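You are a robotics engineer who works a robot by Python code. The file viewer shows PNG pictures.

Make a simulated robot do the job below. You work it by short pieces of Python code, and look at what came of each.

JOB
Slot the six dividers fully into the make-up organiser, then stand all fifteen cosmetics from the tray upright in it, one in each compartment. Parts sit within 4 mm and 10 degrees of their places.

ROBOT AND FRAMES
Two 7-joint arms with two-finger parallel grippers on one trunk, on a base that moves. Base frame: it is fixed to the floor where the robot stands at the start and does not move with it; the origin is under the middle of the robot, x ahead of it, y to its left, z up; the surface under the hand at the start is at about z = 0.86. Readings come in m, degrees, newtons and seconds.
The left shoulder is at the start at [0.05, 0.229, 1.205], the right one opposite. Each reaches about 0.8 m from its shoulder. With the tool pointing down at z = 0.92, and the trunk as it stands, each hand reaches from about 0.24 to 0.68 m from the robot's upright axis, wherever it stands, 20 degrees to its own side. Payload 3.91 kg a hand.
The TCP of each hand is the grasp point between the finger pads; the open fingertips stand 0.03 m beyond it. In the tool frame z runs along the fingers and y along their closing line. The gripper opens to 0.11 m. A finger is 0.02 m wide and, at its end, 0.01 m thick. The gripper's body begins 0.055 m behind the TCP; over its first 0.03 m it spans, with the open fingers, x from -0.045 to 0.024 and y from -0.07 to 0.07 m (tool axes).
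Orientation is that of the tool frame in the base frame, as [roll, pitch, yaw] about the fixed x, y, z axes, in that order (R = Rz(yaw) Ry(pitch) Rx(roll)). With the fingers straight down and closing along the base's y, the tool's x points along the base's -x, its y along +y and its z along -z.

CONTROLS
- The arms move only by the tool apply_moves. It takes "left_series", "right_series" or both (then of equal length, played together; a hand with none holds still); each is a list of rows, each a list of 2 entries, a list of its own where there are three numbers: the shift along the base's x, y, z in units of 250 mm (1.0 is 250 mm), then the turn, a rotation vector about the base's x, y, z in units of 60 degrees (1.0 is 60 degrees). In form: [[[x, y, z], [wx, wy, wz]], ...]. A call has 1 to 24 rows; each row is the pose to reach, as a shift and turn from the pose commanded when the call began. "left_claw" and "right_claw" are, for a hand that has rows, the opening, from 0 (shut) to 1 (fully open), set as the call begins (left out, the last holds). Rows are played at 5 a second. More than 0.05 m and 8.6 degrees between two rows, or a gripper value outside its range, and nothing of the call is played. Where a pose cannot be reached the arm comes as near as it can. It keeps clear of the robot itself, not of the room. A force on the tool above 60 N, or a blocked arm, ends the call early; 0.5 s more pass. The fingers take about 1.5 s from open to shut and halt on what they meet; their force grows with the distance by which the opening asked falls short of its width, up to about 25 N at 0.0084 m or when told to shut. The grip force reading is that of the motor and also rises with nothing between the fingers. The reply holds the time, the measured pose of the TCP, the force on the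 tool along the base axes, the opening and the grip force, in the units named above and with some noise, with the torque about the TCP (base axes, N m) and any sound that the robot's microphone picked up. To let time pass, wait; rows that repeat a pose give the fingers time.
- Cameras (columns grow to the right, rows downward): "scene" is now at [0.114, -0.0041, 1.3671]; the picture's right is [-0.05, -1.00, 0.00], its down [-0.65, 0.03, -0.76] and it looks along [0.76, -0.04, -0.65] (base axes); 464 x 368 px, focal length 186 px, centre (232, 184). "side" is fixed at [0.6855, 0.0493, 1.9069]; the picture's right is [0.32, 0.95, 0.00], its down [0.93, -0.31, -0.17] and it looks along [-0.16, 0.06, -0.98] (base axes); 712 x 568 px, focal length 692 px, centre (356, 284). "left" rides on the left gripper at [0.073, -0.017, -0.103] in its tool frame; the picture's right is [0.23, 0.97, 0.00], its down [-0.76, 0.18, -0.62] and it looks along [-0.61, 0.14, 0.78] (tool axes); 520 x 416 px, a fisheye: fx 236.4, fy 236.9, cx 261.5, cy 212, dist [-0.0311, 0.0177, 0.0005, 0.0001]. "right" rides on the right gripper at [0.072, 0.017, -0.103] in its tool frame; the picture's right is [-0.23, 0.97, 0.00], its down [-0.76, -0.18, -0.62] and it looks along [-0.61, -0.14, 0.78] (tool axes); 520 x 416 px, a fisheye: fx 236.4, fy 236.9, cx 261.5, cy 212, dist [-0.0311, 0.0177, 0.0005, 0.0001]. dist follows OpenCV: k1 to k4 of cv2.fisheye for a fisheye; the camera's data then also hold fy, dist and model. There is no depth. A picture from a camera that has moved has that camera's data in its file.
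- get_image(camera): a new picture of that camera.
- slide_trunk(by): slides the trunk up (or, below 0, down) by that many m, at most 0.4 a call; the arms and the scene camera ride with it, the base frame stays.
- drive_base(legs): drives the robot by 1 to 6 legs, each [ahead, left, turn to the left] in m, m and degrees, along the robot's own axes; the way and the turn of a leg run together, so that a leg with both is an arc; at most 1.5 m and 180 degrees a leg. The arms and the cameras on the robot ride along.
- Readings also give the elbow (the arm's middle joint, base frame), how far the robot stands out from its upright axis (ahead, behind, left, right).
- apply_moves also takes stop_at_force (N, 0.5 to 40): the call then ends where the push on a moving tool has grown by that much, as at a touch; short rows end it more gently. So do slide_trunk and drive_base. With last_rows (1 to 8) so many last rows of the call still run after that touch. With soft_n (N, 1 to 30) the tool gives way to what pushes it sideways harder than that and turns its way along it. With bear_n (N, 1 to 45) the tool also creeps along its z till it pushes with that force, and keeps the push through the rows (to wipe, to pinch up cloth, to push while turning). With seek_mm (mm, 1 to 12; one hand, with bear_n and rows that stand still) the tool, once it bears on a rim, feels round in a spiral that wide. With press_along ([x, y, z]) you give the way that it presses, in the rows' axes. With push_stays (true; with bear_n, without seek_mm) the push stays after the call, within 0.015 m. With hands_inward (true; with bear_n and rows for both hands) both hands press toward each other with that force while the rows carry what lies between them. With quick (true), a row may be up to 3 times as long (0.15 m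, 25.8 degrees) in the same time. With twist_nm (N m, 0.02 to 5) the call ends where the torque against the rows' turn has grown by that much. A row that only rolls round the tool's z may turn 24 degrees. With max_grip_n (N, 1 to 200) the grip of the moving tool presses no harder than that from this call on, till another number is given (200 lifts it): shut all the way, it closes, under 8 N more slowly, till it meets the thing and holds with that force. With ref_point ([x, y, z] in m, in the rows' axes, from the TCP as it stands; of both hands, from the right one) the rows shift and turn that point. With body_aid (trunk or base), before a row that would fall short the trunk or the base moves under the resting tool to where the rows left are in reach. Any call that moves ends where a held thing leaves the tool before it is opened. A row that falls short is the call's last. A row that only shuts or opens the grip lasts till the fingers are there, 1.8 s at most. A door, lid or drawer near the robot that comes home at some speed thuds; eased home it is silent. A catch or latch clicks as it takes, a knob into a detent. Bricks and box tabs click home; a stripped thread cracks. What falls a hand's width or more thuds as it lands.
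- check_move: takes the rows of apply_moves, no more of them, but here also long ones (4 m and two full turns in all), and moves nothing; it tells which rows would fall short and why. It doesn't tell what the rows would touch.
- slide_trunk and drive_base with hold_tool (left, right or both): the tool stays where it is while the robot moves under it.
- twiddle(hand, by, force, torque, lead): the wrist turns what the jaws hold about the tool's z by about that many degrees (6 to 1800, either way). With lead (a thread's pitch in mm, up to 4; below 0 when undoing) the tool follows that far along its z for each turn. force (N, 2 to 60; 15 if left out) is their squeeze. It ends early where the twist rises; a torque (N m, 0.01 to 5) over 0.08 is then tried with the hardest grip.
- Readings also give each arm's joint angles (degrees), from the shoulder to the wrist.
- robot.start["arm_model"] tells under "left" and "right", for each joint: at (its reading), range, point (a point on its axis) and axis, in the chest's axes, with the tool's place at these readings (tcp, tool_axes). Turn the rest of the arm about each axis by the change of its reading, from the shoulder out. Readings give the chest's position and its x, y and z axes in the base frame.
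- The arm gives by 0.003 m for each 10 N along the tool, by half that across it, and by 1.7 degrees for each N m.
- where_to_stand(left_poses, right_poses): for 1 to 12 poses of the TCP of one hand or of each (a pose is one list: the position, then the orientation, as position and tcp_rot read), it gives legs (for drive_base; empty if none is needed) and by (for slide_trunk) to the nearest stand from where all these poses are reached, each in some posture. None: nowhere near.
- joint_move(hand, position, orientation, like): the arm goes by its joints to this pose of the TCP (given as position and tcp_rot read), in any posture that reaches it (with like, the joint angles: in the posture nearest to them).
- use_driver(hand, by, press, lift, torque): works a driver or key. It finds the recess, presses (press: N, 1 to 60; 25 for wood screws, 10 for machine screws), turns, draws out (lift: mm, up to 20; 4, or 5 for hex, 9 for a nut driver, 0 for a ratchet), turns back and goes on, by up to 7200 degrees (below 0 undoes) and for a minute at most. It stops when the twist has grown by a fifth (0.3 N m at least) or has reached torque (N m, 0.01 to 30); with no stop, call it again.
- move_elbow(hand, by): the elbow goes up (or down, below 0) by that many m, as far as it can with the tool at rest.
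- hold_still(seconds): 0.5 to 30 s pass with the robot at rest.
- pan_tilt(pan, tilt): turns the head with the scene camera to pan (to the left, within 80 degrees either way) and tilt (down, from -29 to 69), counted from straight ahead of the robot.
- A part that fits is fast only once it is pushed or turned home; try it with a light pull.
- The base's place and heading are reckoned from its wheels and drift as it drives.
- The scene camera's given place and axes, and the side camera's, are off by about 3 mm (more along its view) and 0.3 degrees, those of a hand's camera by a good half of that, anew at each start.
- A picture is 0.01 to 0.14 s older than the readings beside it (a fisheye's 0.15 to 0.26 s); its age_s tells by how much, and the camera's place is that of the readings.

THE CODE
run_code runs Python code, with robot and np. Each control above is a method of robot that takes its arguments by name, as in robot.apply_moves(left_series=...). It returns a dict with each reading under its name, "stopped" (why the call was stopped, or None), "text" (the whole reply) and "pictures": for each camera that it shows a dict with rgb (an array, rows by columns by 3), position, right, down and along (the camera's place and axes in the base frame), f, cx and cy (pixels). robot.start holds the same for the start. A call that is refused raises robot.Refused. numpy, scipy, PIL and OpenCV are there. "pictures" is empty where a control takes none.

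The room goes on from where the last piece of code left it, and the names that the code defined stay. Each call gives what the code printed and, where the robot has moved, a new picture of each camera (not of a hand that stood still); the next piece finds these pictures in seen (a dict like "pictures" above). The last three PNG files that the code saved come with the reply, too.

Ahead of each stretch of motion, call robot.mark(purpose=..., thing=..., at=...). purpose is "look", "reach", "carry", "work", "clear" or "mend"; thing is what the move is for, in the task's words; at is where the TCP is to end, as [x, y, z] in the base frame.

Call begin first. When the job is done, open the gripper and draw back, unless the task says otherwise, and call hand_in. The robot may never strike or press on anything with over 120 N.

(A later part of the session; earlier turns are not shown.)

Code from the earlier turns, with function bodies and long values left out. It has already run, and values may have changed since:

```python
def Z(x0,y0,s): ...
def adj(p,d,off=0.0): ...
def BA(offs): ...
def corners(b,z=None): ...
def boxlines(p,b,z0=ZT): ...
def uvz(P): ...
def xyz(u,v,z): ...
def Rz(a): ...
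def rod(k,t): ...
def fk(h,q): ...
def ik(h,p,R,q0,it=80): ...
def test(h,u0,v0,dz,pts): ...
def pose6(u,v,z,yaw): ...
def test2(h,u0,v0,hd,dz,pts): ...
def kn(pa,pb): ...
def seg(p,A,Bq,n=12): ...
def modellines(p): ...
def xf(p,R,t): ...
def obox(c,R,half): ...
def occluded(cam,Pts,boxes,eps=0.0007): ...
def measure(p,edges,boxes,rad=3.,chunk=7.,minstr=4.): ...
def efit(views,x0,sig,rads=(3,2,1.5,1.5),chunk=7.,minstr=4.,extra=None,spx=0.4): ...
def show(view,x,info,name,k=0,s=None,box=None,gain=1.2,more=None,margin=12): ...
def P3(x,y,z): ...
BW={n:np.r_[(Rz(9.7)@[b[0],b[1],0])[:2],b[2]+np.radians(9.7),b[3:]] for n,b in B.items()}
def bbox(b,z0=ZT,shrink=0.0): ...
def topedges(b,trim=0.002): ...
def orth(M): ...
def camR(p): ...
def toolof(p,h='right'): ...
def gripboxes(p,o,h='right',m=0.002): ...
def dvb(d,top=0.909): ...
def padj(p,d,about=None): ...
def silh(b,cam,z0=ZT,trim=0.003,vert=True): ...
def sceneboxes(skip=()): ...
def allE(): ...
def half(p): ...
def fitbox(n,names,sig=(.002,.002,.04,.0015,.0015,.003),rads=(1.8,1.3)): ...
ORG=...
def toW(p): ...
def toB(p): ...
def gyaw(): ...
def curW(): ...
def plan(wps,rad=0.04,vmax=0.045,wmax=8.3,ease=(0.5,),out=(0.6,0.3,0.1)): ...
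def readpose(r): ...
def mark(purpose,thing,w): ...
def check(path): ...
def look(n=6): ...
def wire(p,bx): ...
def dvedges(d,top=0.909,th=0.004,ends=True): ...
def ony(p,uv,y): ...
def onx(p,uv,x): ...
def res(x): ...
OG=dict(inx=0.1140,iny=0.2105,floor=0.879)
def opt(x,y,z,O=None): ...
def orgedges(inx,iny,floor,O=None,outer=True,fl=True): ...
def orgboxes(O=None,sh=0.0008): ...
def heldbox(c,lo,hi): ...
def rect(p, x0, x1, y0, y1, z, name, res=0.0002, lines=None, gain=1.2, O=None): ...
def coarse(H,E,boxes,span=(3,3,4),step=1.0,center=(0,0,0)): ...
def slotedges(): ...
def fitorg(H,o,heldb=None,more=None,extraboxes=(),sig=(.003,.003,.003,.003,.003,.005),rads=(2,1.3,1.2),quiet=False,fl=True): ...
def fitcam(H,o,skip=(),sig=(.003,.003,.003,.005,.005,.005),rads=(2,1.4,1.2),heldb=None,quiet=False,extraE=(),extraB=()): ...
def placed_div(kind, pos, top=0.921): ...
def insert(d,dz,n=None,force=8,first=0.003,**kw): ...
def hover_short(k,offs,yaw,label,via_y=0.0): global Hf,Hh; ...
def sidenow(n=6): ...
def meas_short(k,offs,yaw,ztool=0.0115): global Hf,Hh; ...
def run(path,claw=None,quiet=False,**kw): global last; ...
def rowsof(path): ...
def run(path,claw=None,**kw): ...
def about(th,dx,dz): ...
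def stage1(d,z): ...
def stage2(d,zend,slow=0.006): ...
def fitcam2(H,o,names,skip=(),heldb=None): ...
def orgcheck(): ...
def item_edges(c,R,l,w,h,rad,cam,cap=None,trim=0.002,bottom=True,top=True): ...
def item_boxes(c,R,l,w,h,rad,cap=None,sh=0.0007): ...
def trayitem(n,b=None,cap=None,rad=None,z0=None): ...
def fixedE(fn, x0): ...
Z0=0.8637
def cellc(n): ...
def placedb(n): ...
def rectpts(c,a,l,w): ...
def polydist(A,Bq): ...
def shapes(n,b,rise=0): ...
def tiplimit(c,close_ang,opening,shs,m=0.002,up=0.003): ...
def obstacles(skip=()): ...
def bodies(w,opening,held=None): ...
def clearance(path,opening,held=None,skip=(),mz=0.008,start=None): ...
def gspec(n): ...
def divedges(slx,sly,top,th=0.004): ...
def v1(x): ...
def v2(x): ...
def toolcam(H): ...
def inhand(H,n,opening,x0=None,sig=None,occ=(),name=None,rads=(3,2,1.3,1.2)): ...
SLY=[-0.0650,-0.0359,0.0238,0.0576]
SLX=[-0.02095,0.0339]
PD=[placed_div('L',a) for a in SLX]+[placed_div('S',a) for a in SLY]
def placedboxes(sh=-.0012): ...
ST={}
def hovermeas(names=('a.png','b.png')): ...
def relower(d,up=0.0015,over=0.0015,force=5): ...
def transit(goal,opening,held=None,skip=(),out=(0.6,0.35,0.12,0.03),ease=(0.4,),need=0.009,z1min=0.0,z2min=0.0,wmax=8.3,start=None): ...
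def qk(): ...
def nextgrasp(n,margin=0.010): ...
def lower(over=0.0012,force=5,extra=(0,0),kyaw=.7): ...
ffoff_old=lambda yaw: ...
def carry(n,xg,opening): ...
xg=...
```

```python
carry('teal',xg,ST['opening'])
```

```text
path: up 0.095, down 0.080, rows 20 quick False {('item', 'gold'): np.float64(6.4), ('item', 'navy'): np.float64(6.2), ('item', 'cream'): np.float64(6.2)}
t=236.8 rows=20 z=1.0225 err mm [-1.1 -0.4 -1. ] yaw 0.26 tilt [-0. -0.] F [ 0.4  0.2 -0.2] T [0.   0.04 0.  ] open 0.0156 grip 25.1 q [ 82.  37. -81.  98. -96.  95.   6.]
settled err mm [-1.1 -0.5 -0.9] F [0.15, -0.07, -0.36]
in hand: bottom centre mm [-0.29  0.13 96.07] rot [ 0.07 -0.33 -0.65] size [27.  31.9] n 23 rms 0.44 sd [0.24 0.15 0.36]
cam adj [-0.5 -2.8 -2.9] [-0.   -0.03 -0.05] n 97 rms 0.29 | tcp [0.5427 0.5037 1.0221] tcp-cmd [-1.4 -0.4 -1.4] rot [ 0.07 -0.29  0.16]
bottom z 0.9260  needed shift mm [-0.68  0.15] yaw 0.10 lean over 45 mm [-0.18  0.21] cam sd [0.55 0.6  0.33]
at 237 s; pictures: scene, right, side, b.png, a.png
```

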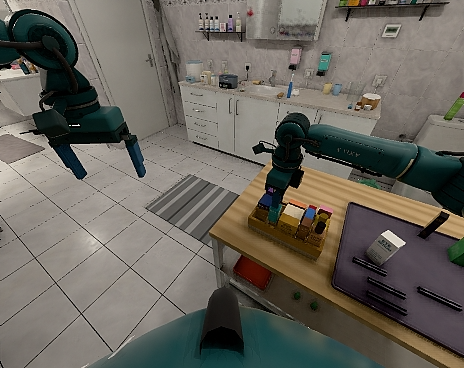

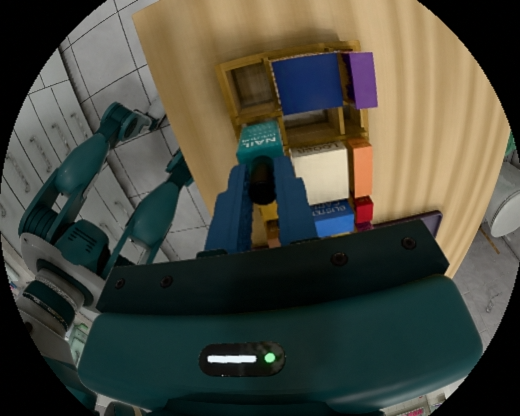

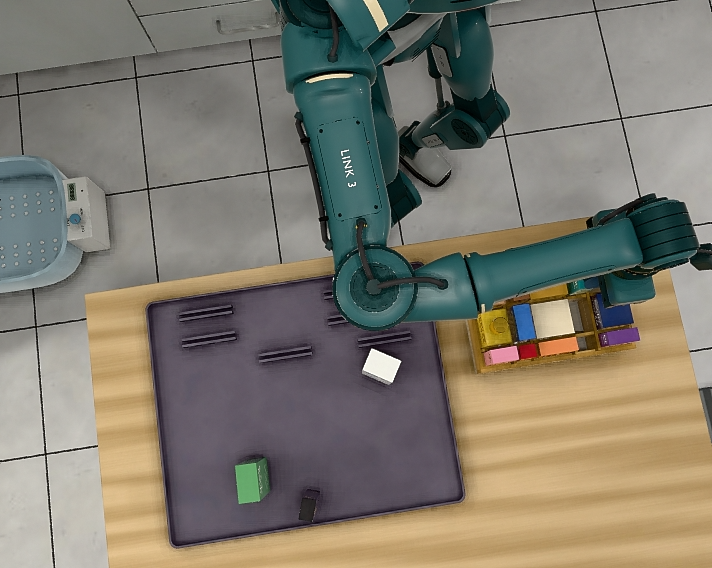

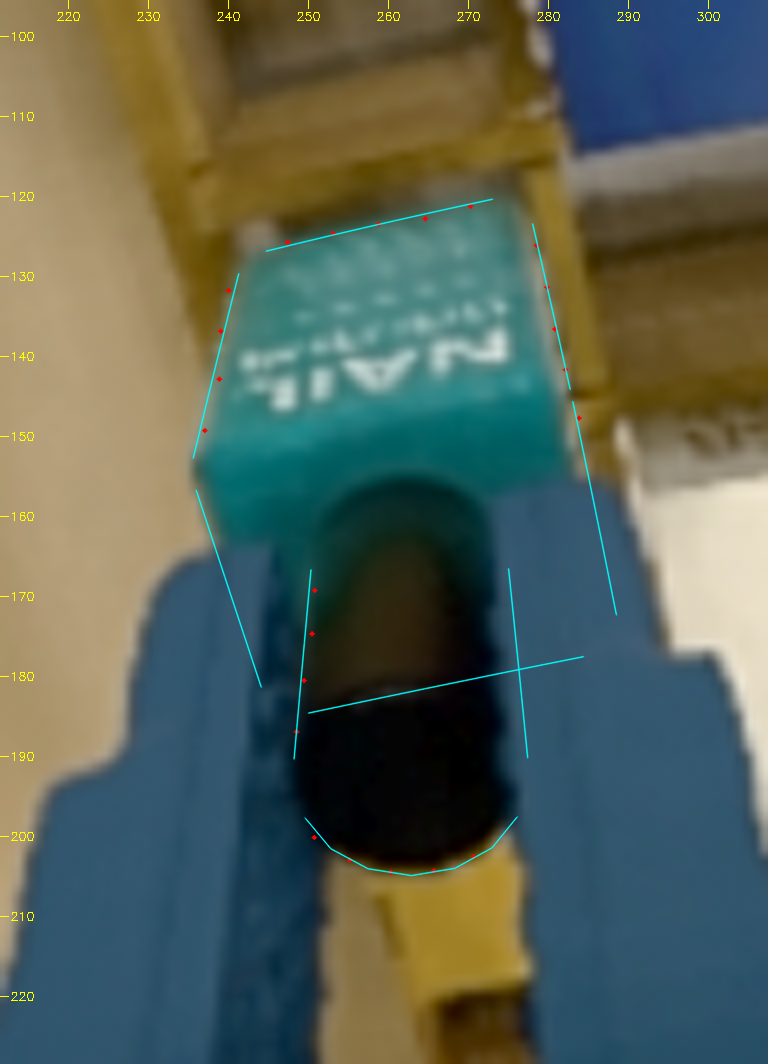

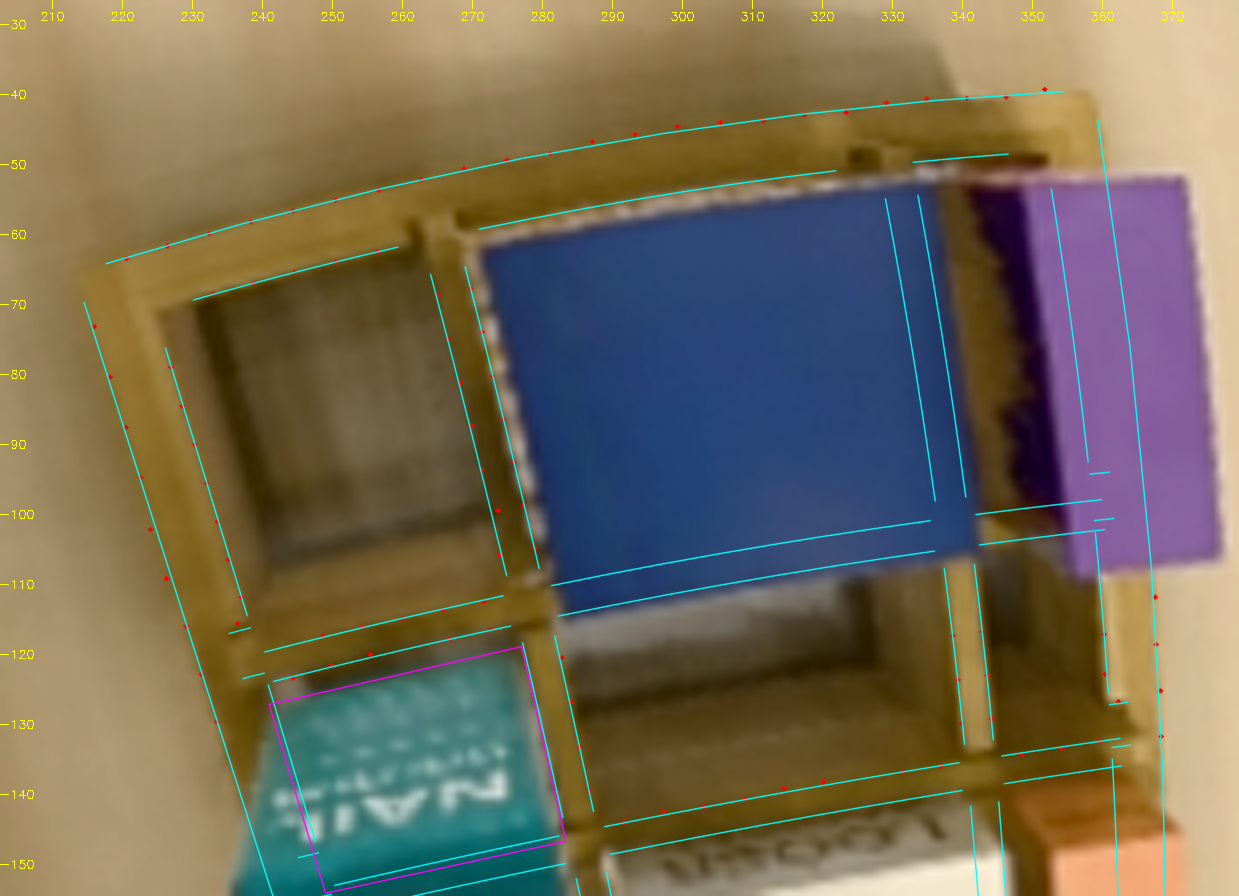

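```python
r=lower(extra=(0.00025,0.0))
if ST['seated']:
    xg,info=nextgrasp('black')
    if info['rms']<.45 and abs(xg[0])<.004 and info.get('n',30)>=20: carry('black',xg,ST['opening'])
```

```text
shift mm [-0.7   0.12]
t=240.9 rows=13 z=0.9745 err mm [-1.  -1.3  2.8] yaw 0.19 tilt [-0. -0.] F [ 0.2  0.1 -0.1] T [-0.01  0.03 -0.02] open 0.0156 grip 25.0 q [  78.   36.  -84.   97. -100.   90.    5.]
  >> ["stopped in row 13 (right hand): the force on the tool changed by as much as was asked; the commanded pose now lies on the row's line, as far along as the tool got"]
item bottom at 0.8784 (floor 0.8768)
path: up 0.065, down 0.050, rows 17 quick False {('tip', 'gold'): np.float64(10.1), ('tip', 'teal'): np.float64(8.7), ('tip', 'navy'): np.float64(9.8), ('tip', 'black'): np.float64(4.5)}
t=241.4 rows=1 z=0.9744 err mm [-1.  -1.4 -0.1] yaw 0.19 tilt [-0. -0.] F [-0.2 -0.2  0.1] T [ 0.02  0.01 -0.01] open 0.0373 grip 0.1 q [  78.   36.  -84.   97. -100.   90.    5.]
t=245.1 rows=17 z=0.9739 err mm [-1.   0.5 -1.5] yaw 0.40 tilt [-0.06  0.13] F [-0.4 -0.3 -0.2] T [ 0.01 -0.01  0.01] open 0.0373 grip 0.1 q [ 73.  72. -77.  54. -92.  85. -56.]
t=245.6 rows=1 z=0.9739 err mm [-1.   0.4 -1.5] yaw -0.20 tilt [-0.16  0.16] F [-0.4 -0.3 -0.6] T [ 0.    0.   -0.01] open 0.0265 grip 25.1 q [ 73.  72. -77.  54. -92.  85. -55.]
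expected width 0.0271
in hand: bottom centre mm [ -0.52  -0.2  111.14] rot [0.13 0.16 0.04] size [18.4 26.9] n 48 rms 0.43 sd [0.46 0.2  0.78]
path: up 0.035, down 0.050, rows 16 quick False {('item', 'purple'): np.float64(6.2), ('item', 'orange'): np.float64(5.6), ('item', 'navy'): np.float64(8.1), ('item', 'cream'): np.float64(7.7)}
t=249.1 rows=16 z=1.0375 err mm [-0.4  0.1 -1.1] yaw 0.11 tilt [-0.2  0.2] F [-0.4  0.6  0.6] T [ 0.01 -0.03 -0.02] open 0.0266 grip 24.7 q [ 83.  34. -78.  78. -97.  97.  78.]
settled err mm [-0.4  0.  -1.1] F [0.0, -0.22, -0.38]
in hand: bottom centre mm [ -0.48  -0.72 111.23] rot [0.17 0.16 0.2 ] size [18.4 26.9] n 51 rms 0.34 sd [0.22 0.16 0.33]
cam adj [ 3.4  1.3 -7.3] [ 0.03  0.02 -0.15] n 55 rms 0.45 | tcp [0.6345 0.5041 1.032 ] tcp-cmd [ 4.   0.1 -6.6] rot [-0.3   0.15  0.07]
bottom z 0.9208  needed shift mm [-4.97 -0.51] yaw 0.08 lean over 45 mm [-0.01  0.1 ] cam sd [0.58 0.72 0.83]
at 250 s; pictures: scene, right, side, c.png, b.png, a.png
```

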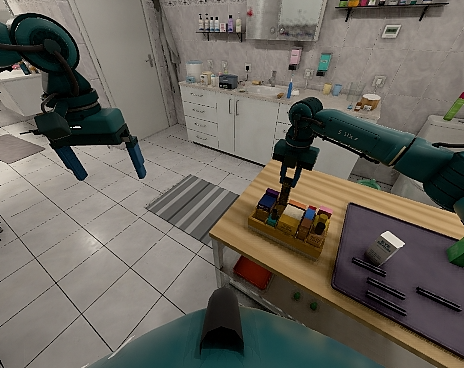

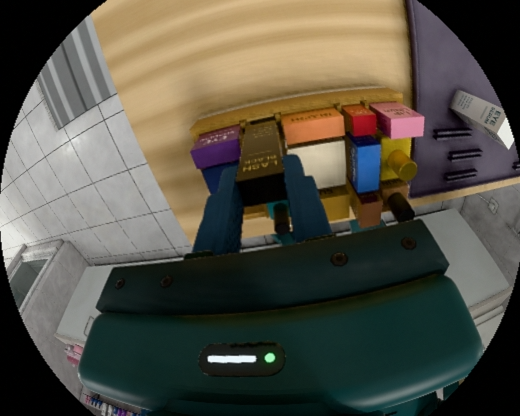

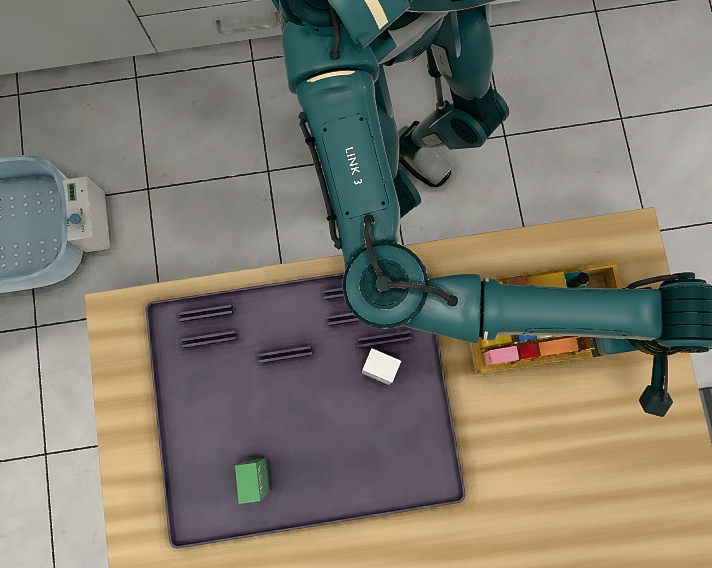

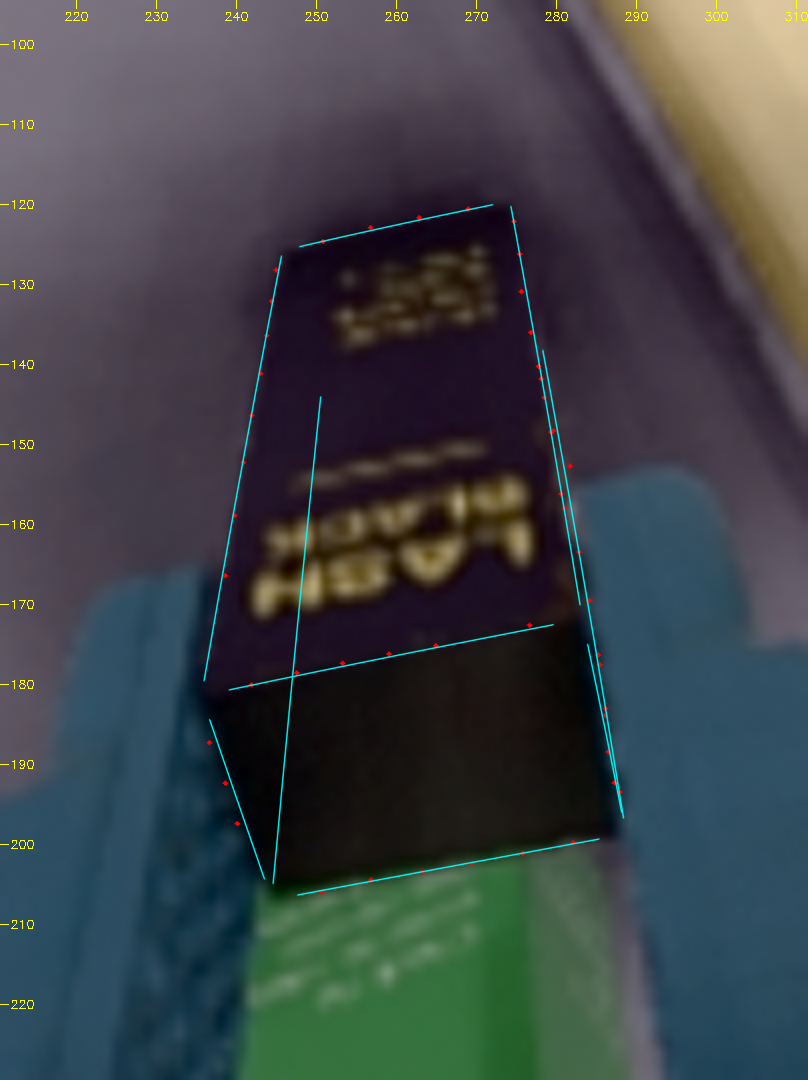

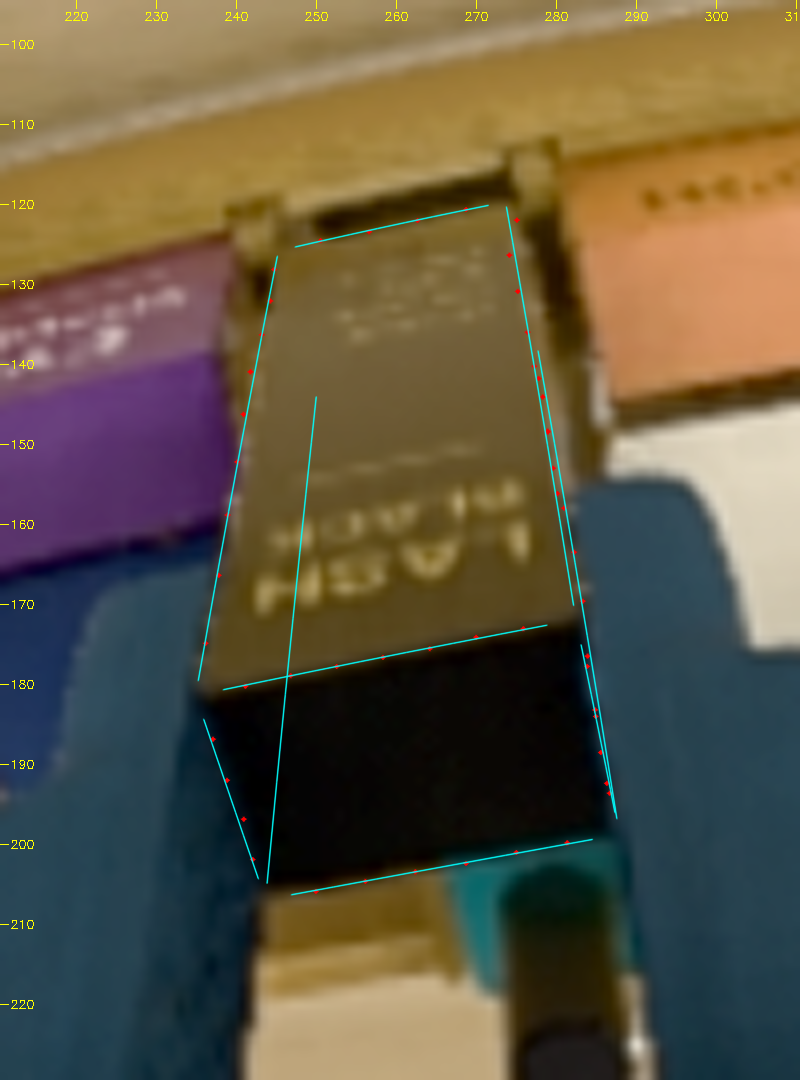

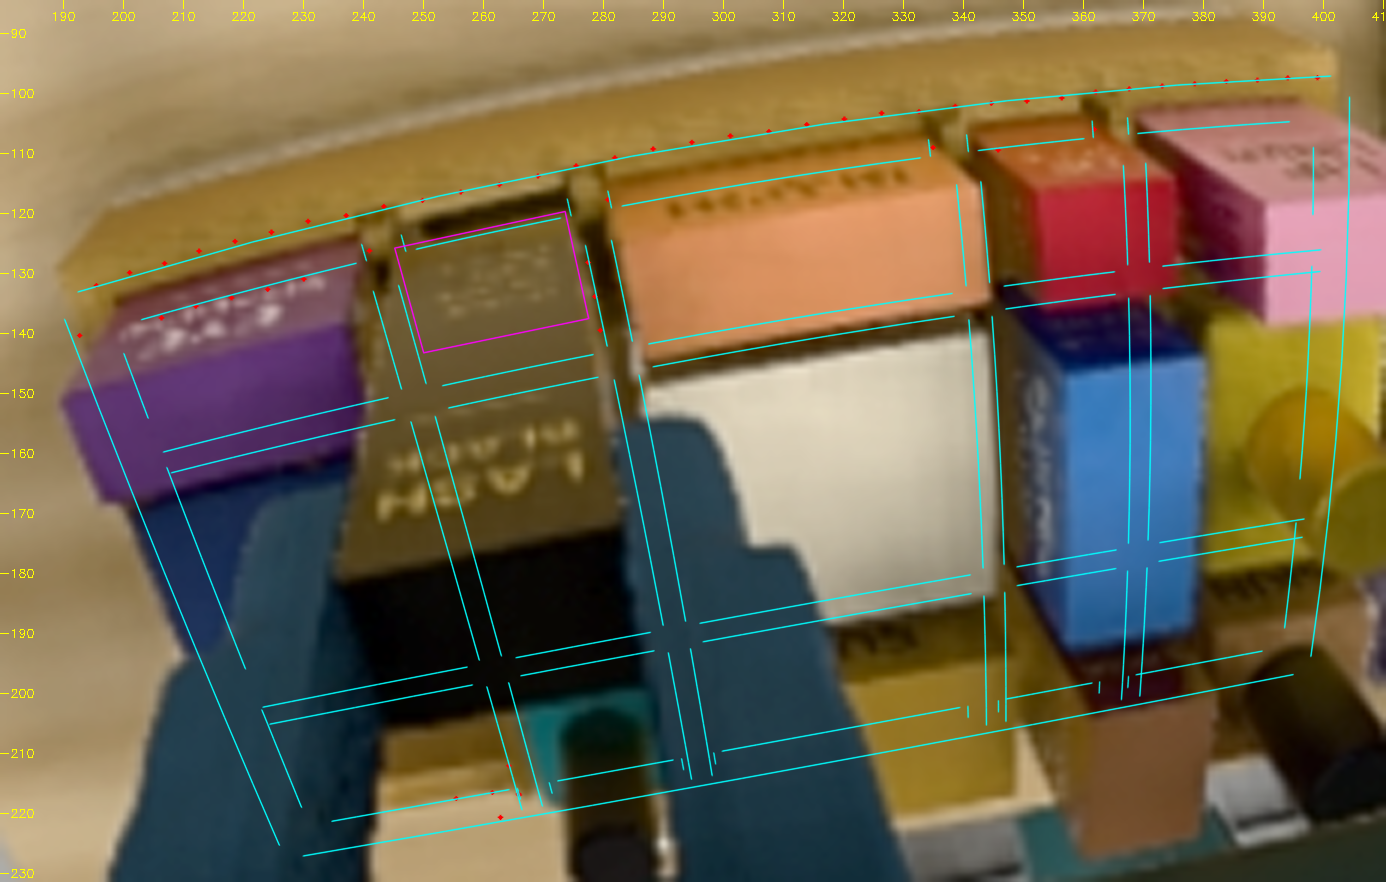

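```python
def priorcam(H,off=(-.0007,0.0001,-.0006)):
    h=last;p,y,tl=readpose(h);Rt,tt=toolof(H)
    want=toW(p)+off
    return padj(H,np.r_[want-tt,0,0,0])
def fit2(H,sigp=.0007,sigr=.002,rads=(1.3,1.1),outer=True,box=None,name='a.png',gain=1.4):
    x=ST['x'];op=ST['opening'];n=ST['n'];PB=placedboxes()
    Hp=priorcam(H)
    hh=BW[n][5]-Z0
    hb=([x[0]-x[6]/2-.002,x[1]-x[7]/2-.002,x[2]-hh-.002],[x[0]+x[6]/2+.002,x[1]+x[7]/2+.002,x[2]+.001])
    E=orgedges(OG['inx'],OG['iny'],OG['floor'],outer=outer,fl=False)+slotedges()
    hx,hy,z=ORG[3]/2,ORG[4]/2,ORG[5]
    for s in(-1,1):
        E.append((opt(s*hx,-hy+.004,z),opt(s*hx,hy-.004,z)));E.append((opt(-hx+.004,s*hy,z),opt(hx-.004,s*hy,z)))
    E+=divedges(SLX,SLY,0.9212,.0041);OB=orgboxes()+PD+PB
    def v(xx):
        c=padj(Hp,xx);return c,E,OB+gripboxes(c,op+.001)+[heldbox(c,*hb)]
    show(v,np.zeros(6),None,'b.png',box=box,gain=gain)
    xx,info=efit([v],np.zeros(6),[sigp]*3+[sigr]*3,rads=rads,chunk=6)
    c=v(xx)[0];Rt,tt=toolof(c);w=curW()
    print('adj',np.round(xx[:3]*1e3,2),np.round(np.degrees(xx[3:]),2),'n',info['n'],'rms %.2f'%info['rms'],'tcp-cmd',np.round((tt-w[:3])*1e3,1),'sd',np.round(info['sd'][:3]*1e3,2))
    Ro=Rz(np.degrees(ORG[2]))
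    for nm,cc in(('prior',Hp),('fit',c)):
        Rt,tt=toolof(cc);cb=Ro.T@(tt+Rt@x[:3]-P3(ORG[0],ORG[1],0));d=cellc(n)[0]-cb[:2]
        print(nm,'bottom z %.4f'%cb[2],'needed',np.round(d*1e3,2))
    show(v,xx,info,name,box=box,gain=gain)
    return d,c
d,c=fit2(ST['H'],box=(180,80,410,230))
```

```text
adj [ 0.91 -0.07 -0.02] [ 0.04 -0.05  0.06] n 67 rms 0.51 tcp-cmd [-0.1  0.1 -1.8] sd [0.36 0.42 0.4 ]
prior bottom z 0.9257 needed [ 0.09 -0.6 ]
fit bottom z 0.9256 needed [-0.98 -0.59]
at 250 s; pictures: b.png, a.png
```

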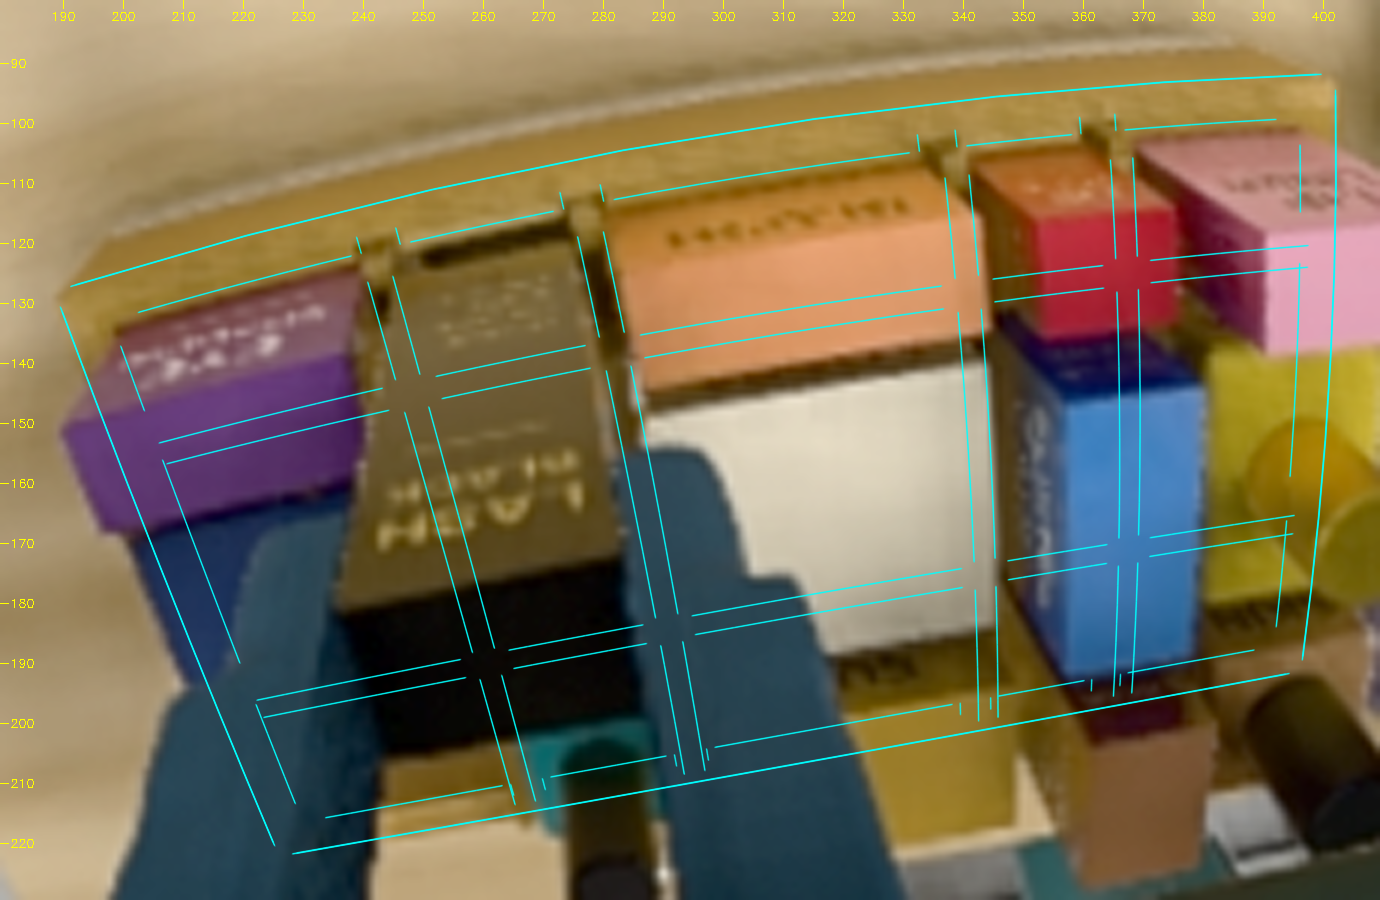

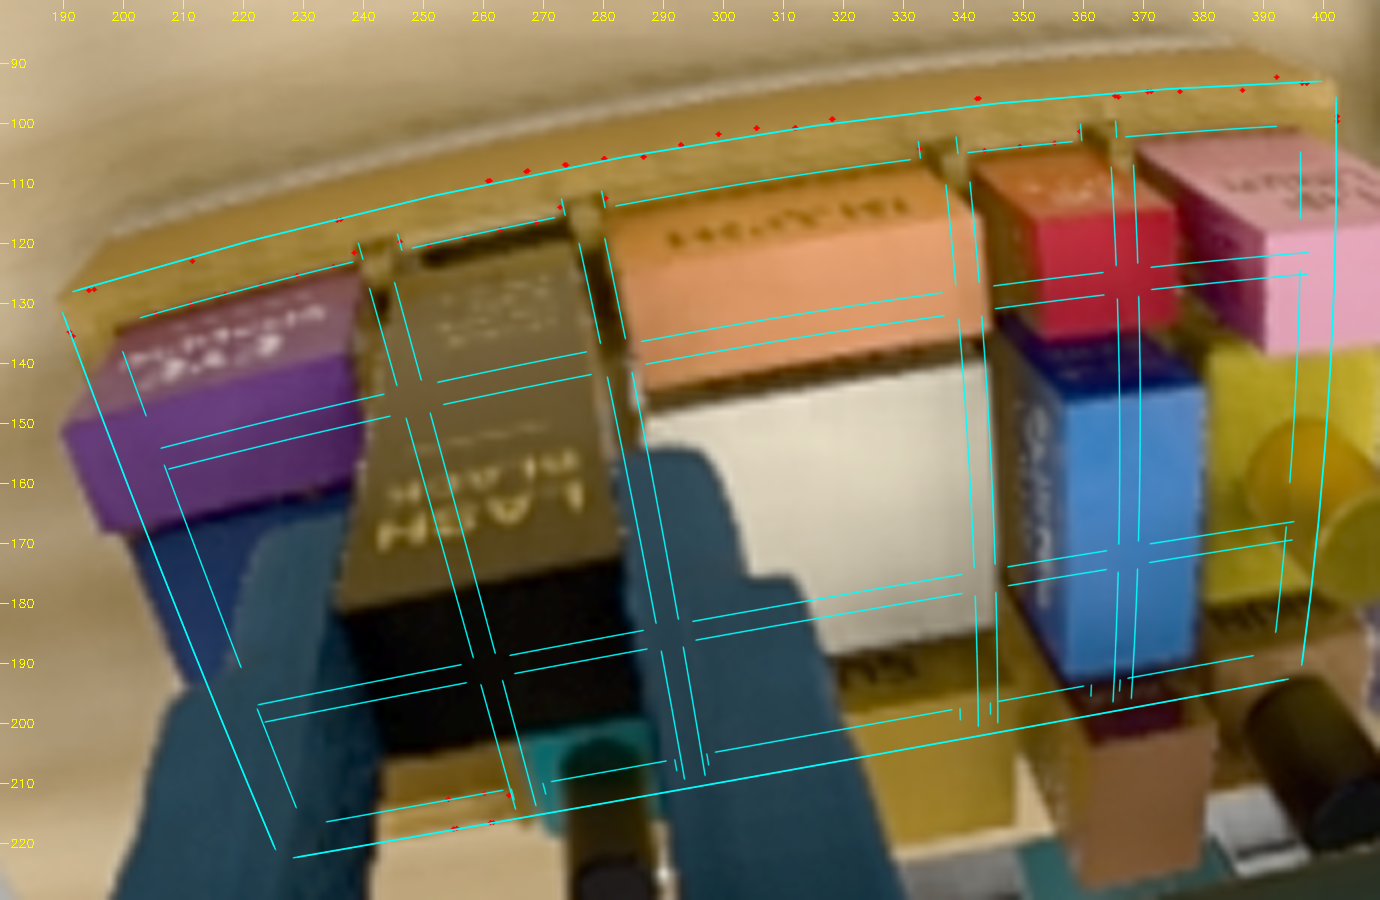

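```python
ST['d']=np.array([-.0009,-.0005]);ST['dyaw']=0.;ST['lean']=np.zeros(2)
r=lower()
if ST['seated']:
    xg,info=nextgrasp('green')
    if info['rms']<.45 and abs(xg[0])<.004:
        carry('green',xg,ST['opening'])
```

```text
shift mm [-0.78 -0.29]
t=252.7 rows=13 z=0.9877 err mm [-0.9 -0.4  0.9] yaw 0.11 tilt [-0.1 -0. ] F [ 1.  -0.5  4.6] T [-0.05 -0.01  0.01] open 0.0266 grip 25.4 q [  79.   34.  -80.   78. -100.   91.   78.]
item bottom at 0.8765 (floor 0.8768)
path: up 0.065, down 0.065, rows 18 quick False {('tip', 'black'): np.float64(4.2), ('tip', 'green'): np.float64(4.0)}
t=253.7 rows=1 z=0.9876 err mm [-0.9 -0.3  0.8] yaw 0.11 tilt [-0.1  0.1] F [-0.4  0.4 -0.1] T [-0.02 -0.02  0.02] open 0.0375 grip 0.0 q [  79.   34.  -80.   78. -100.   92.   78.]
t=257.5 rows=18 z=0.9766 err mm [-0.7 -1.  -1. ] yaw -0.10 tilt [ 0.1 -0.1] F [-0.9  0.3  0.6] T [-0.04 -0.02  0.  ] open 0.0375 grip 0.1 q [ 66.  87. -75.  65. -87.  81.  15.]
t=258.3 rows=1 z=0.9767 err mm [-0.7 -1.  -0.9] yaw -0.10 tilt [ 0.1 -0.1] F [-0.9 -0.1  0. ] T [ 0.01 -0.01 -0.02] open 0.0271 grip 25.4 q [ 66.  87. -75.  65. -87.  81.  15.]
expected width 0.0274
in hand: bottom centre mm [1.1300e+00 5.0000e-02 1.1326e+02] rot [ 0.23 -0.1  -0.  ] size [48.2 27.9] n 49 rms 0.24 sd [0.31 0.21 0.51]
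path: up 0.065, down 0.095, rows 19 quick False {('item', 'white'): np.float64(12.0), ('item', 'black'): np.float64(5.8), ('item', 'teal'): np.float64(6.3), ('item', 'purple'): np.float64(6.3), ('item', 'gold'): np.float64(6.6), ('item', 'orange'): np.float64(6.5), ('item', 'navy'): np.float64(5.7), ('item', 'cream'): np.float64(6.4)}
t=262.4 rows=19 z=1.0390 err mm [-0.4 -0.3 -1.8] yaw 0.15 tilt [ 0.  -0.1] F [-0.2  0.5 -0.4] T [0.01 0.   0.01] open 0.0271 grip 24.6 q [ 88.  37. -86.  89. -91.  93.  87.]
settled err mm [-0.5 -0.3 -1.7] F [0.32, 0.27, -1.11]
in hand: bottom centre mm [  1.33   0.24 112.93] rot [ 0.22 -0.11 -0.  ] size [48.2 27.9] n 41 rms 0.40 sd [0.43 0.24 0.27]
cam adj [-0.9  0.8 -1.7] [0.02 0.   0.07] n 52 rms 0.28 | tcp [0.5879 0.5037 1.0398] tcp-cmd [-1.1 -0.5 -0.9] rot [-0.18 -0.18  0.26]
bottom z 0.9269  needed shift mm [-0.61  0.55] yaw -0.25 lean over 45 mm [-0.05 -0.02] cam sd [0.68 0.7  0.91]
at 263 s; pictures: scene, right, side, c.png, b.png, a.png
```

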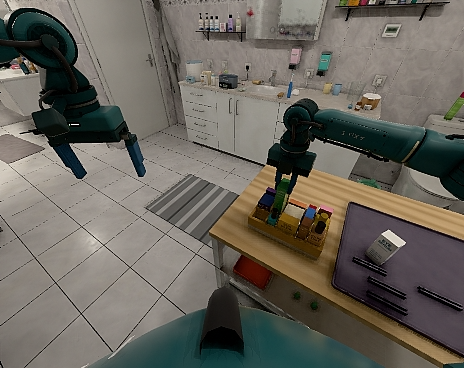

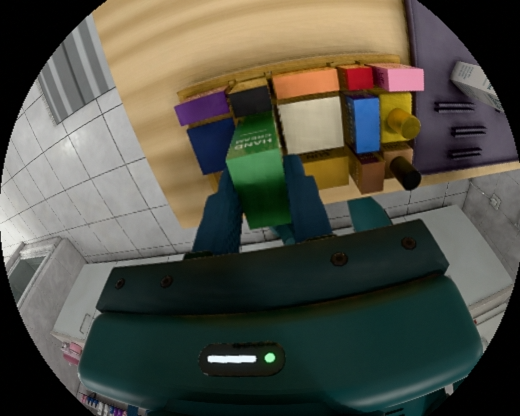

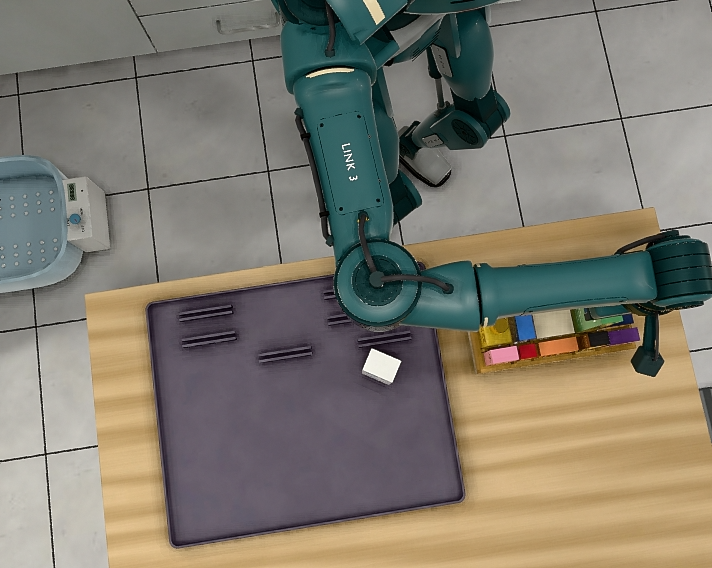

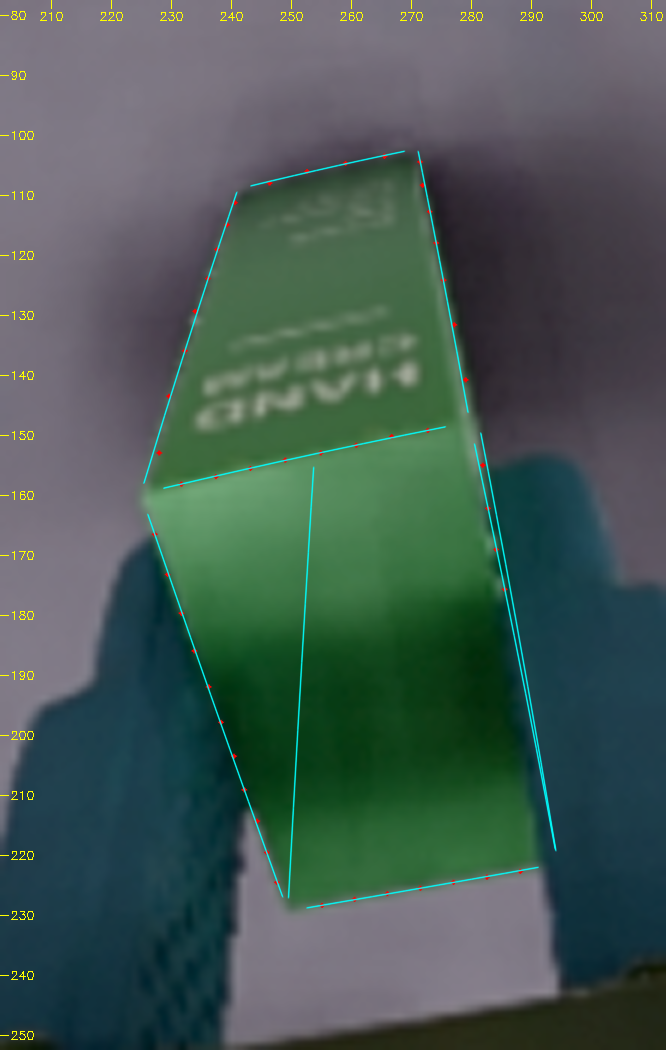

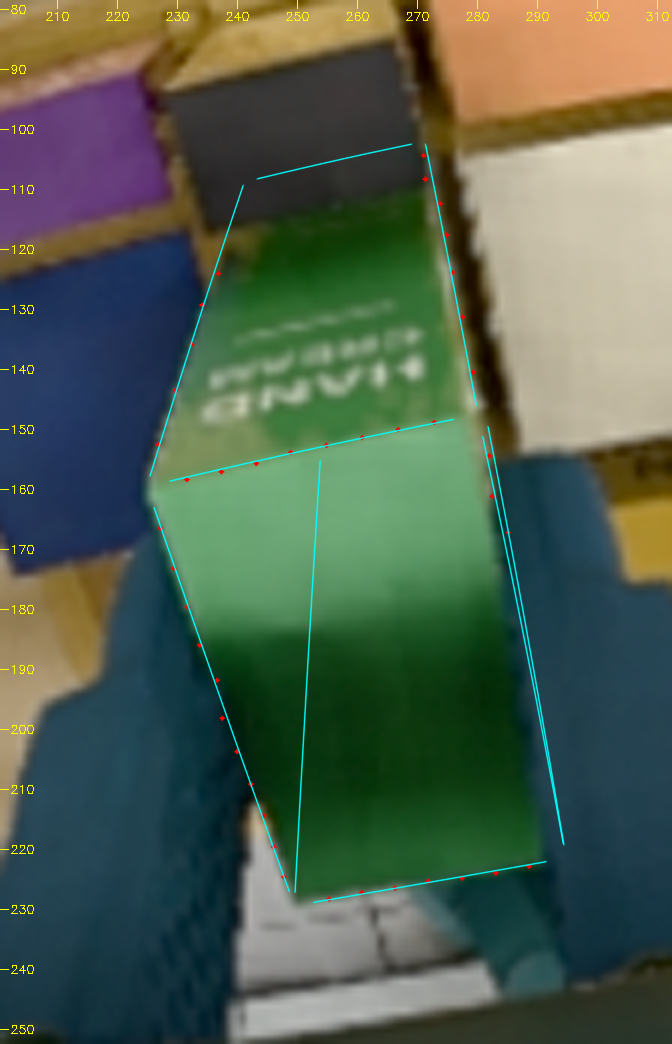

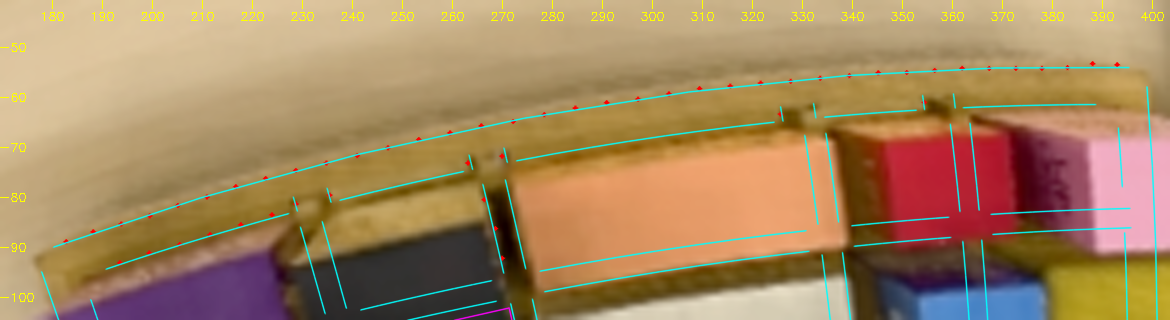

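```python
priorcam.__defaults__=((.0002,.0001,-.0006),)
d,c=fit2(ST['H'],box=(165,45,410,215),sigp=.0005)
```

```text
adj [-0.5  -0.19  0.21] [-0.05  0.11  0.04] n 89 rms 0.28 tcp-cmd [-0.9 -0.5 -2. ] sd [0.34 0.36 0.42]
prior bottom z 0.9255 needed [-1.51  0.27]
fit bottom z 0.9258 needed [-0.6   0.68]
at 263 s; pictures: b.png, a.png
```

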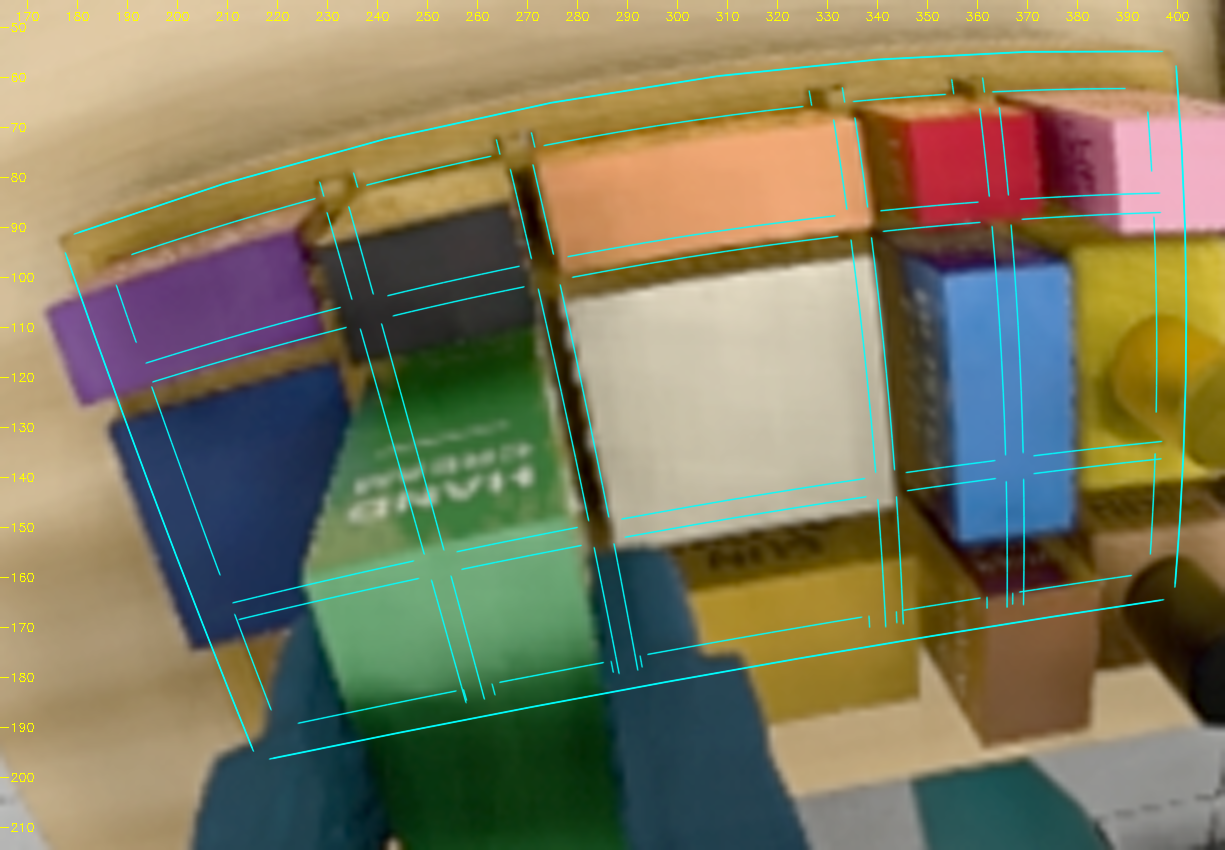

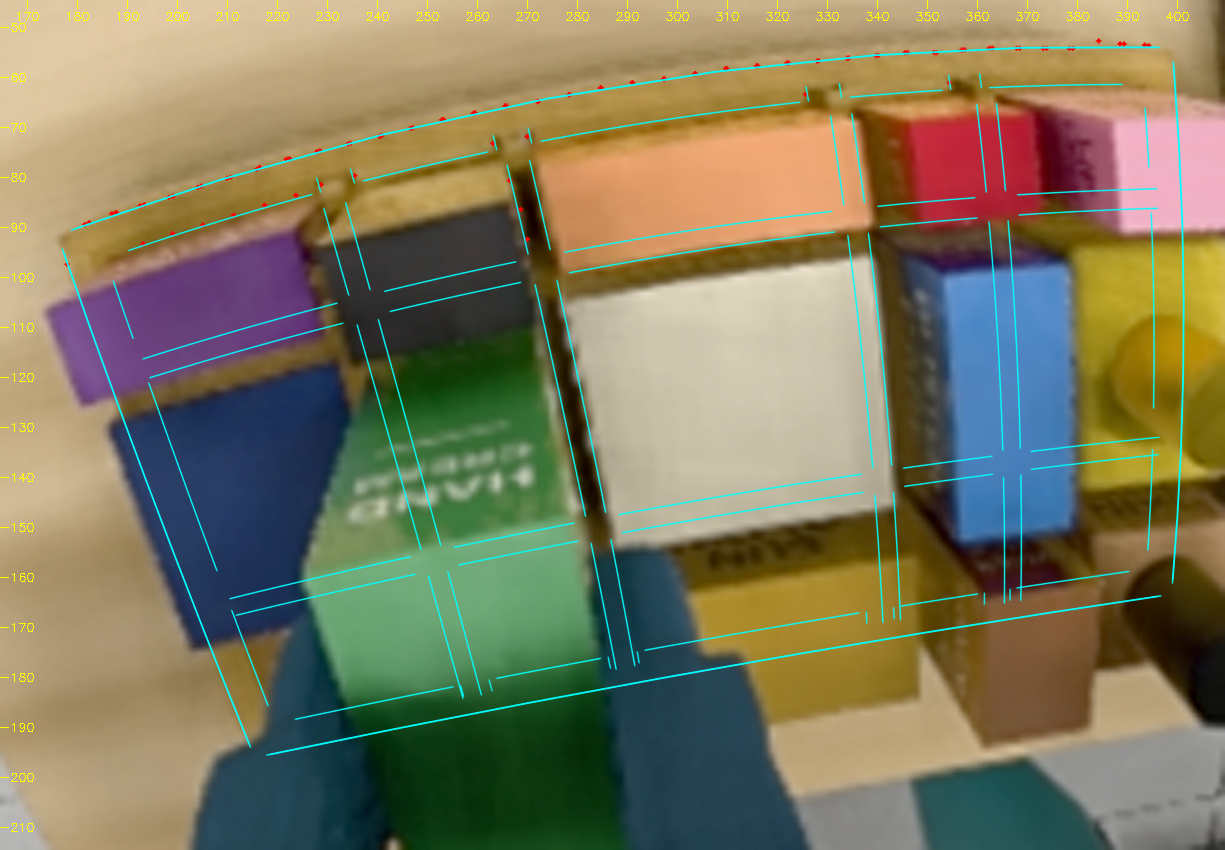

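```python
ST['d']=np.array([-.00065,.0005])
r=lower()
if ST['seated']:
    xg,info=nextgrasp('white')
    if info['rms']<.45 and abs(xg[0])<.004:
        carry('white',xg,ST['opening'])
```

```text
shift mm [-0.59  0.53]
t=266.3 rows=13 z=0.9904 err mm [-0.6 -0.9  1.9] yaw 0.13 tilt [ 0.  -0.1] F [-1.3 -0.6  0.1] T [-0.01  0.01 -0.03] open 0.0271 grip 24.8 q [ 84.  36. -88.  88. -95.  88.  87.]
  >> ["stopped in row 13 (right hand): the force on the tool changed by as much as was asked; the commanded pose now lies on the row's line, as far along as the tool got"]
item bottom at 0.8775 (floor 0.8768)
path: up 0.065, down 0.065, rows 13 quick False {('tip', 'green'): np.float64(6.1), ('tip', 'white'): np.float64(4.6)}
t=266.9 rows=1 z=0.9904 err mm [-0.6 -0.9  0. ] yaw 0.13 tilt [ 0.  -0.1] F [-0.8 -0.  -0.4] T [ 0.01 -0.03  0.01] open 0.0421 grip 0.0 q [ 84.  36. -88.  88. -95.  88.  87.]
t=269.8 rows=13 z=0.9678 err mm [-0.4 -1.6  0.9] yaw -0.20 tilt [0.11 0.17] F [ 0.3 -0.2 -0.8] T [-0.01  0.01  0.02] open 0.0421 grip 0.0 q [ 76.  86. -86. 110. -94.  80.   1.]
t=270.6 rows=1 z=0.9668 err mm [-0.8 -0.7 -0.1] yaw -0.20 tilt [0.11 0.17] F [ 0.6  0.3 -0.5] T [0.03 0.01 0.02] open 0.0311 grip 24.4 q [ 76.  86. -86. 110. -94.  80.   1.]
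expected width 0.0321
in hand: bottom centre mm [  0.18  -0.19 103.41] rot [0.04 0.1  0.41] size [43.5 31.4] n 67 rms 0.21 sd [0.3  0.14 0.53]
path: up 0.095, down 0.110, rows 16 quick False {('item', 'green'): np.float64(6.2), ('item', 'teal'): np.float64(6.1), ('item', 'navy'): np.float64(4.3)}
t=274.1 rows=16 z=1.0326 err mm [0.4 0.3 1.7] yaw -0.16 tilt [-0.2  0.1] F [-0.2  0.7 -1. ] T [0.03 0.01 0.  ] open 0.0311 grip 24.4 q [ 87.  29. -85.  89. -92.  94.   4.]
settled err mm [0.3 0.2 1.7] F [-0.03, 0.28, -0.39]
in hand: bottom centre mm [ 3.5000e-01 -8.0000e-02  1.0332e+02] rot [-0.03  0.07  0.59] size [43.6 31.4] n 67 rms 0.28 sd [0.18 0.13 0.24]
cam adj [-3.  -0.   1.7] [0.01 0.   0.14] n 43 rms 0.18 | tcp [0.541  0.5463 1.0349] tcp-cmd [-3.3  0.9  3.9] rot [-0.19 -0.3  -0.07]
bottom z 0.9315  needed shift mm [ 1.09 -0.89] yaw 0.24 lean over 45 mm [-0.26  0.09] cam sd [0.68 0.7  1.18]
at 275 s; pictures: scene, right, side, c.png, b.png, a.png
```

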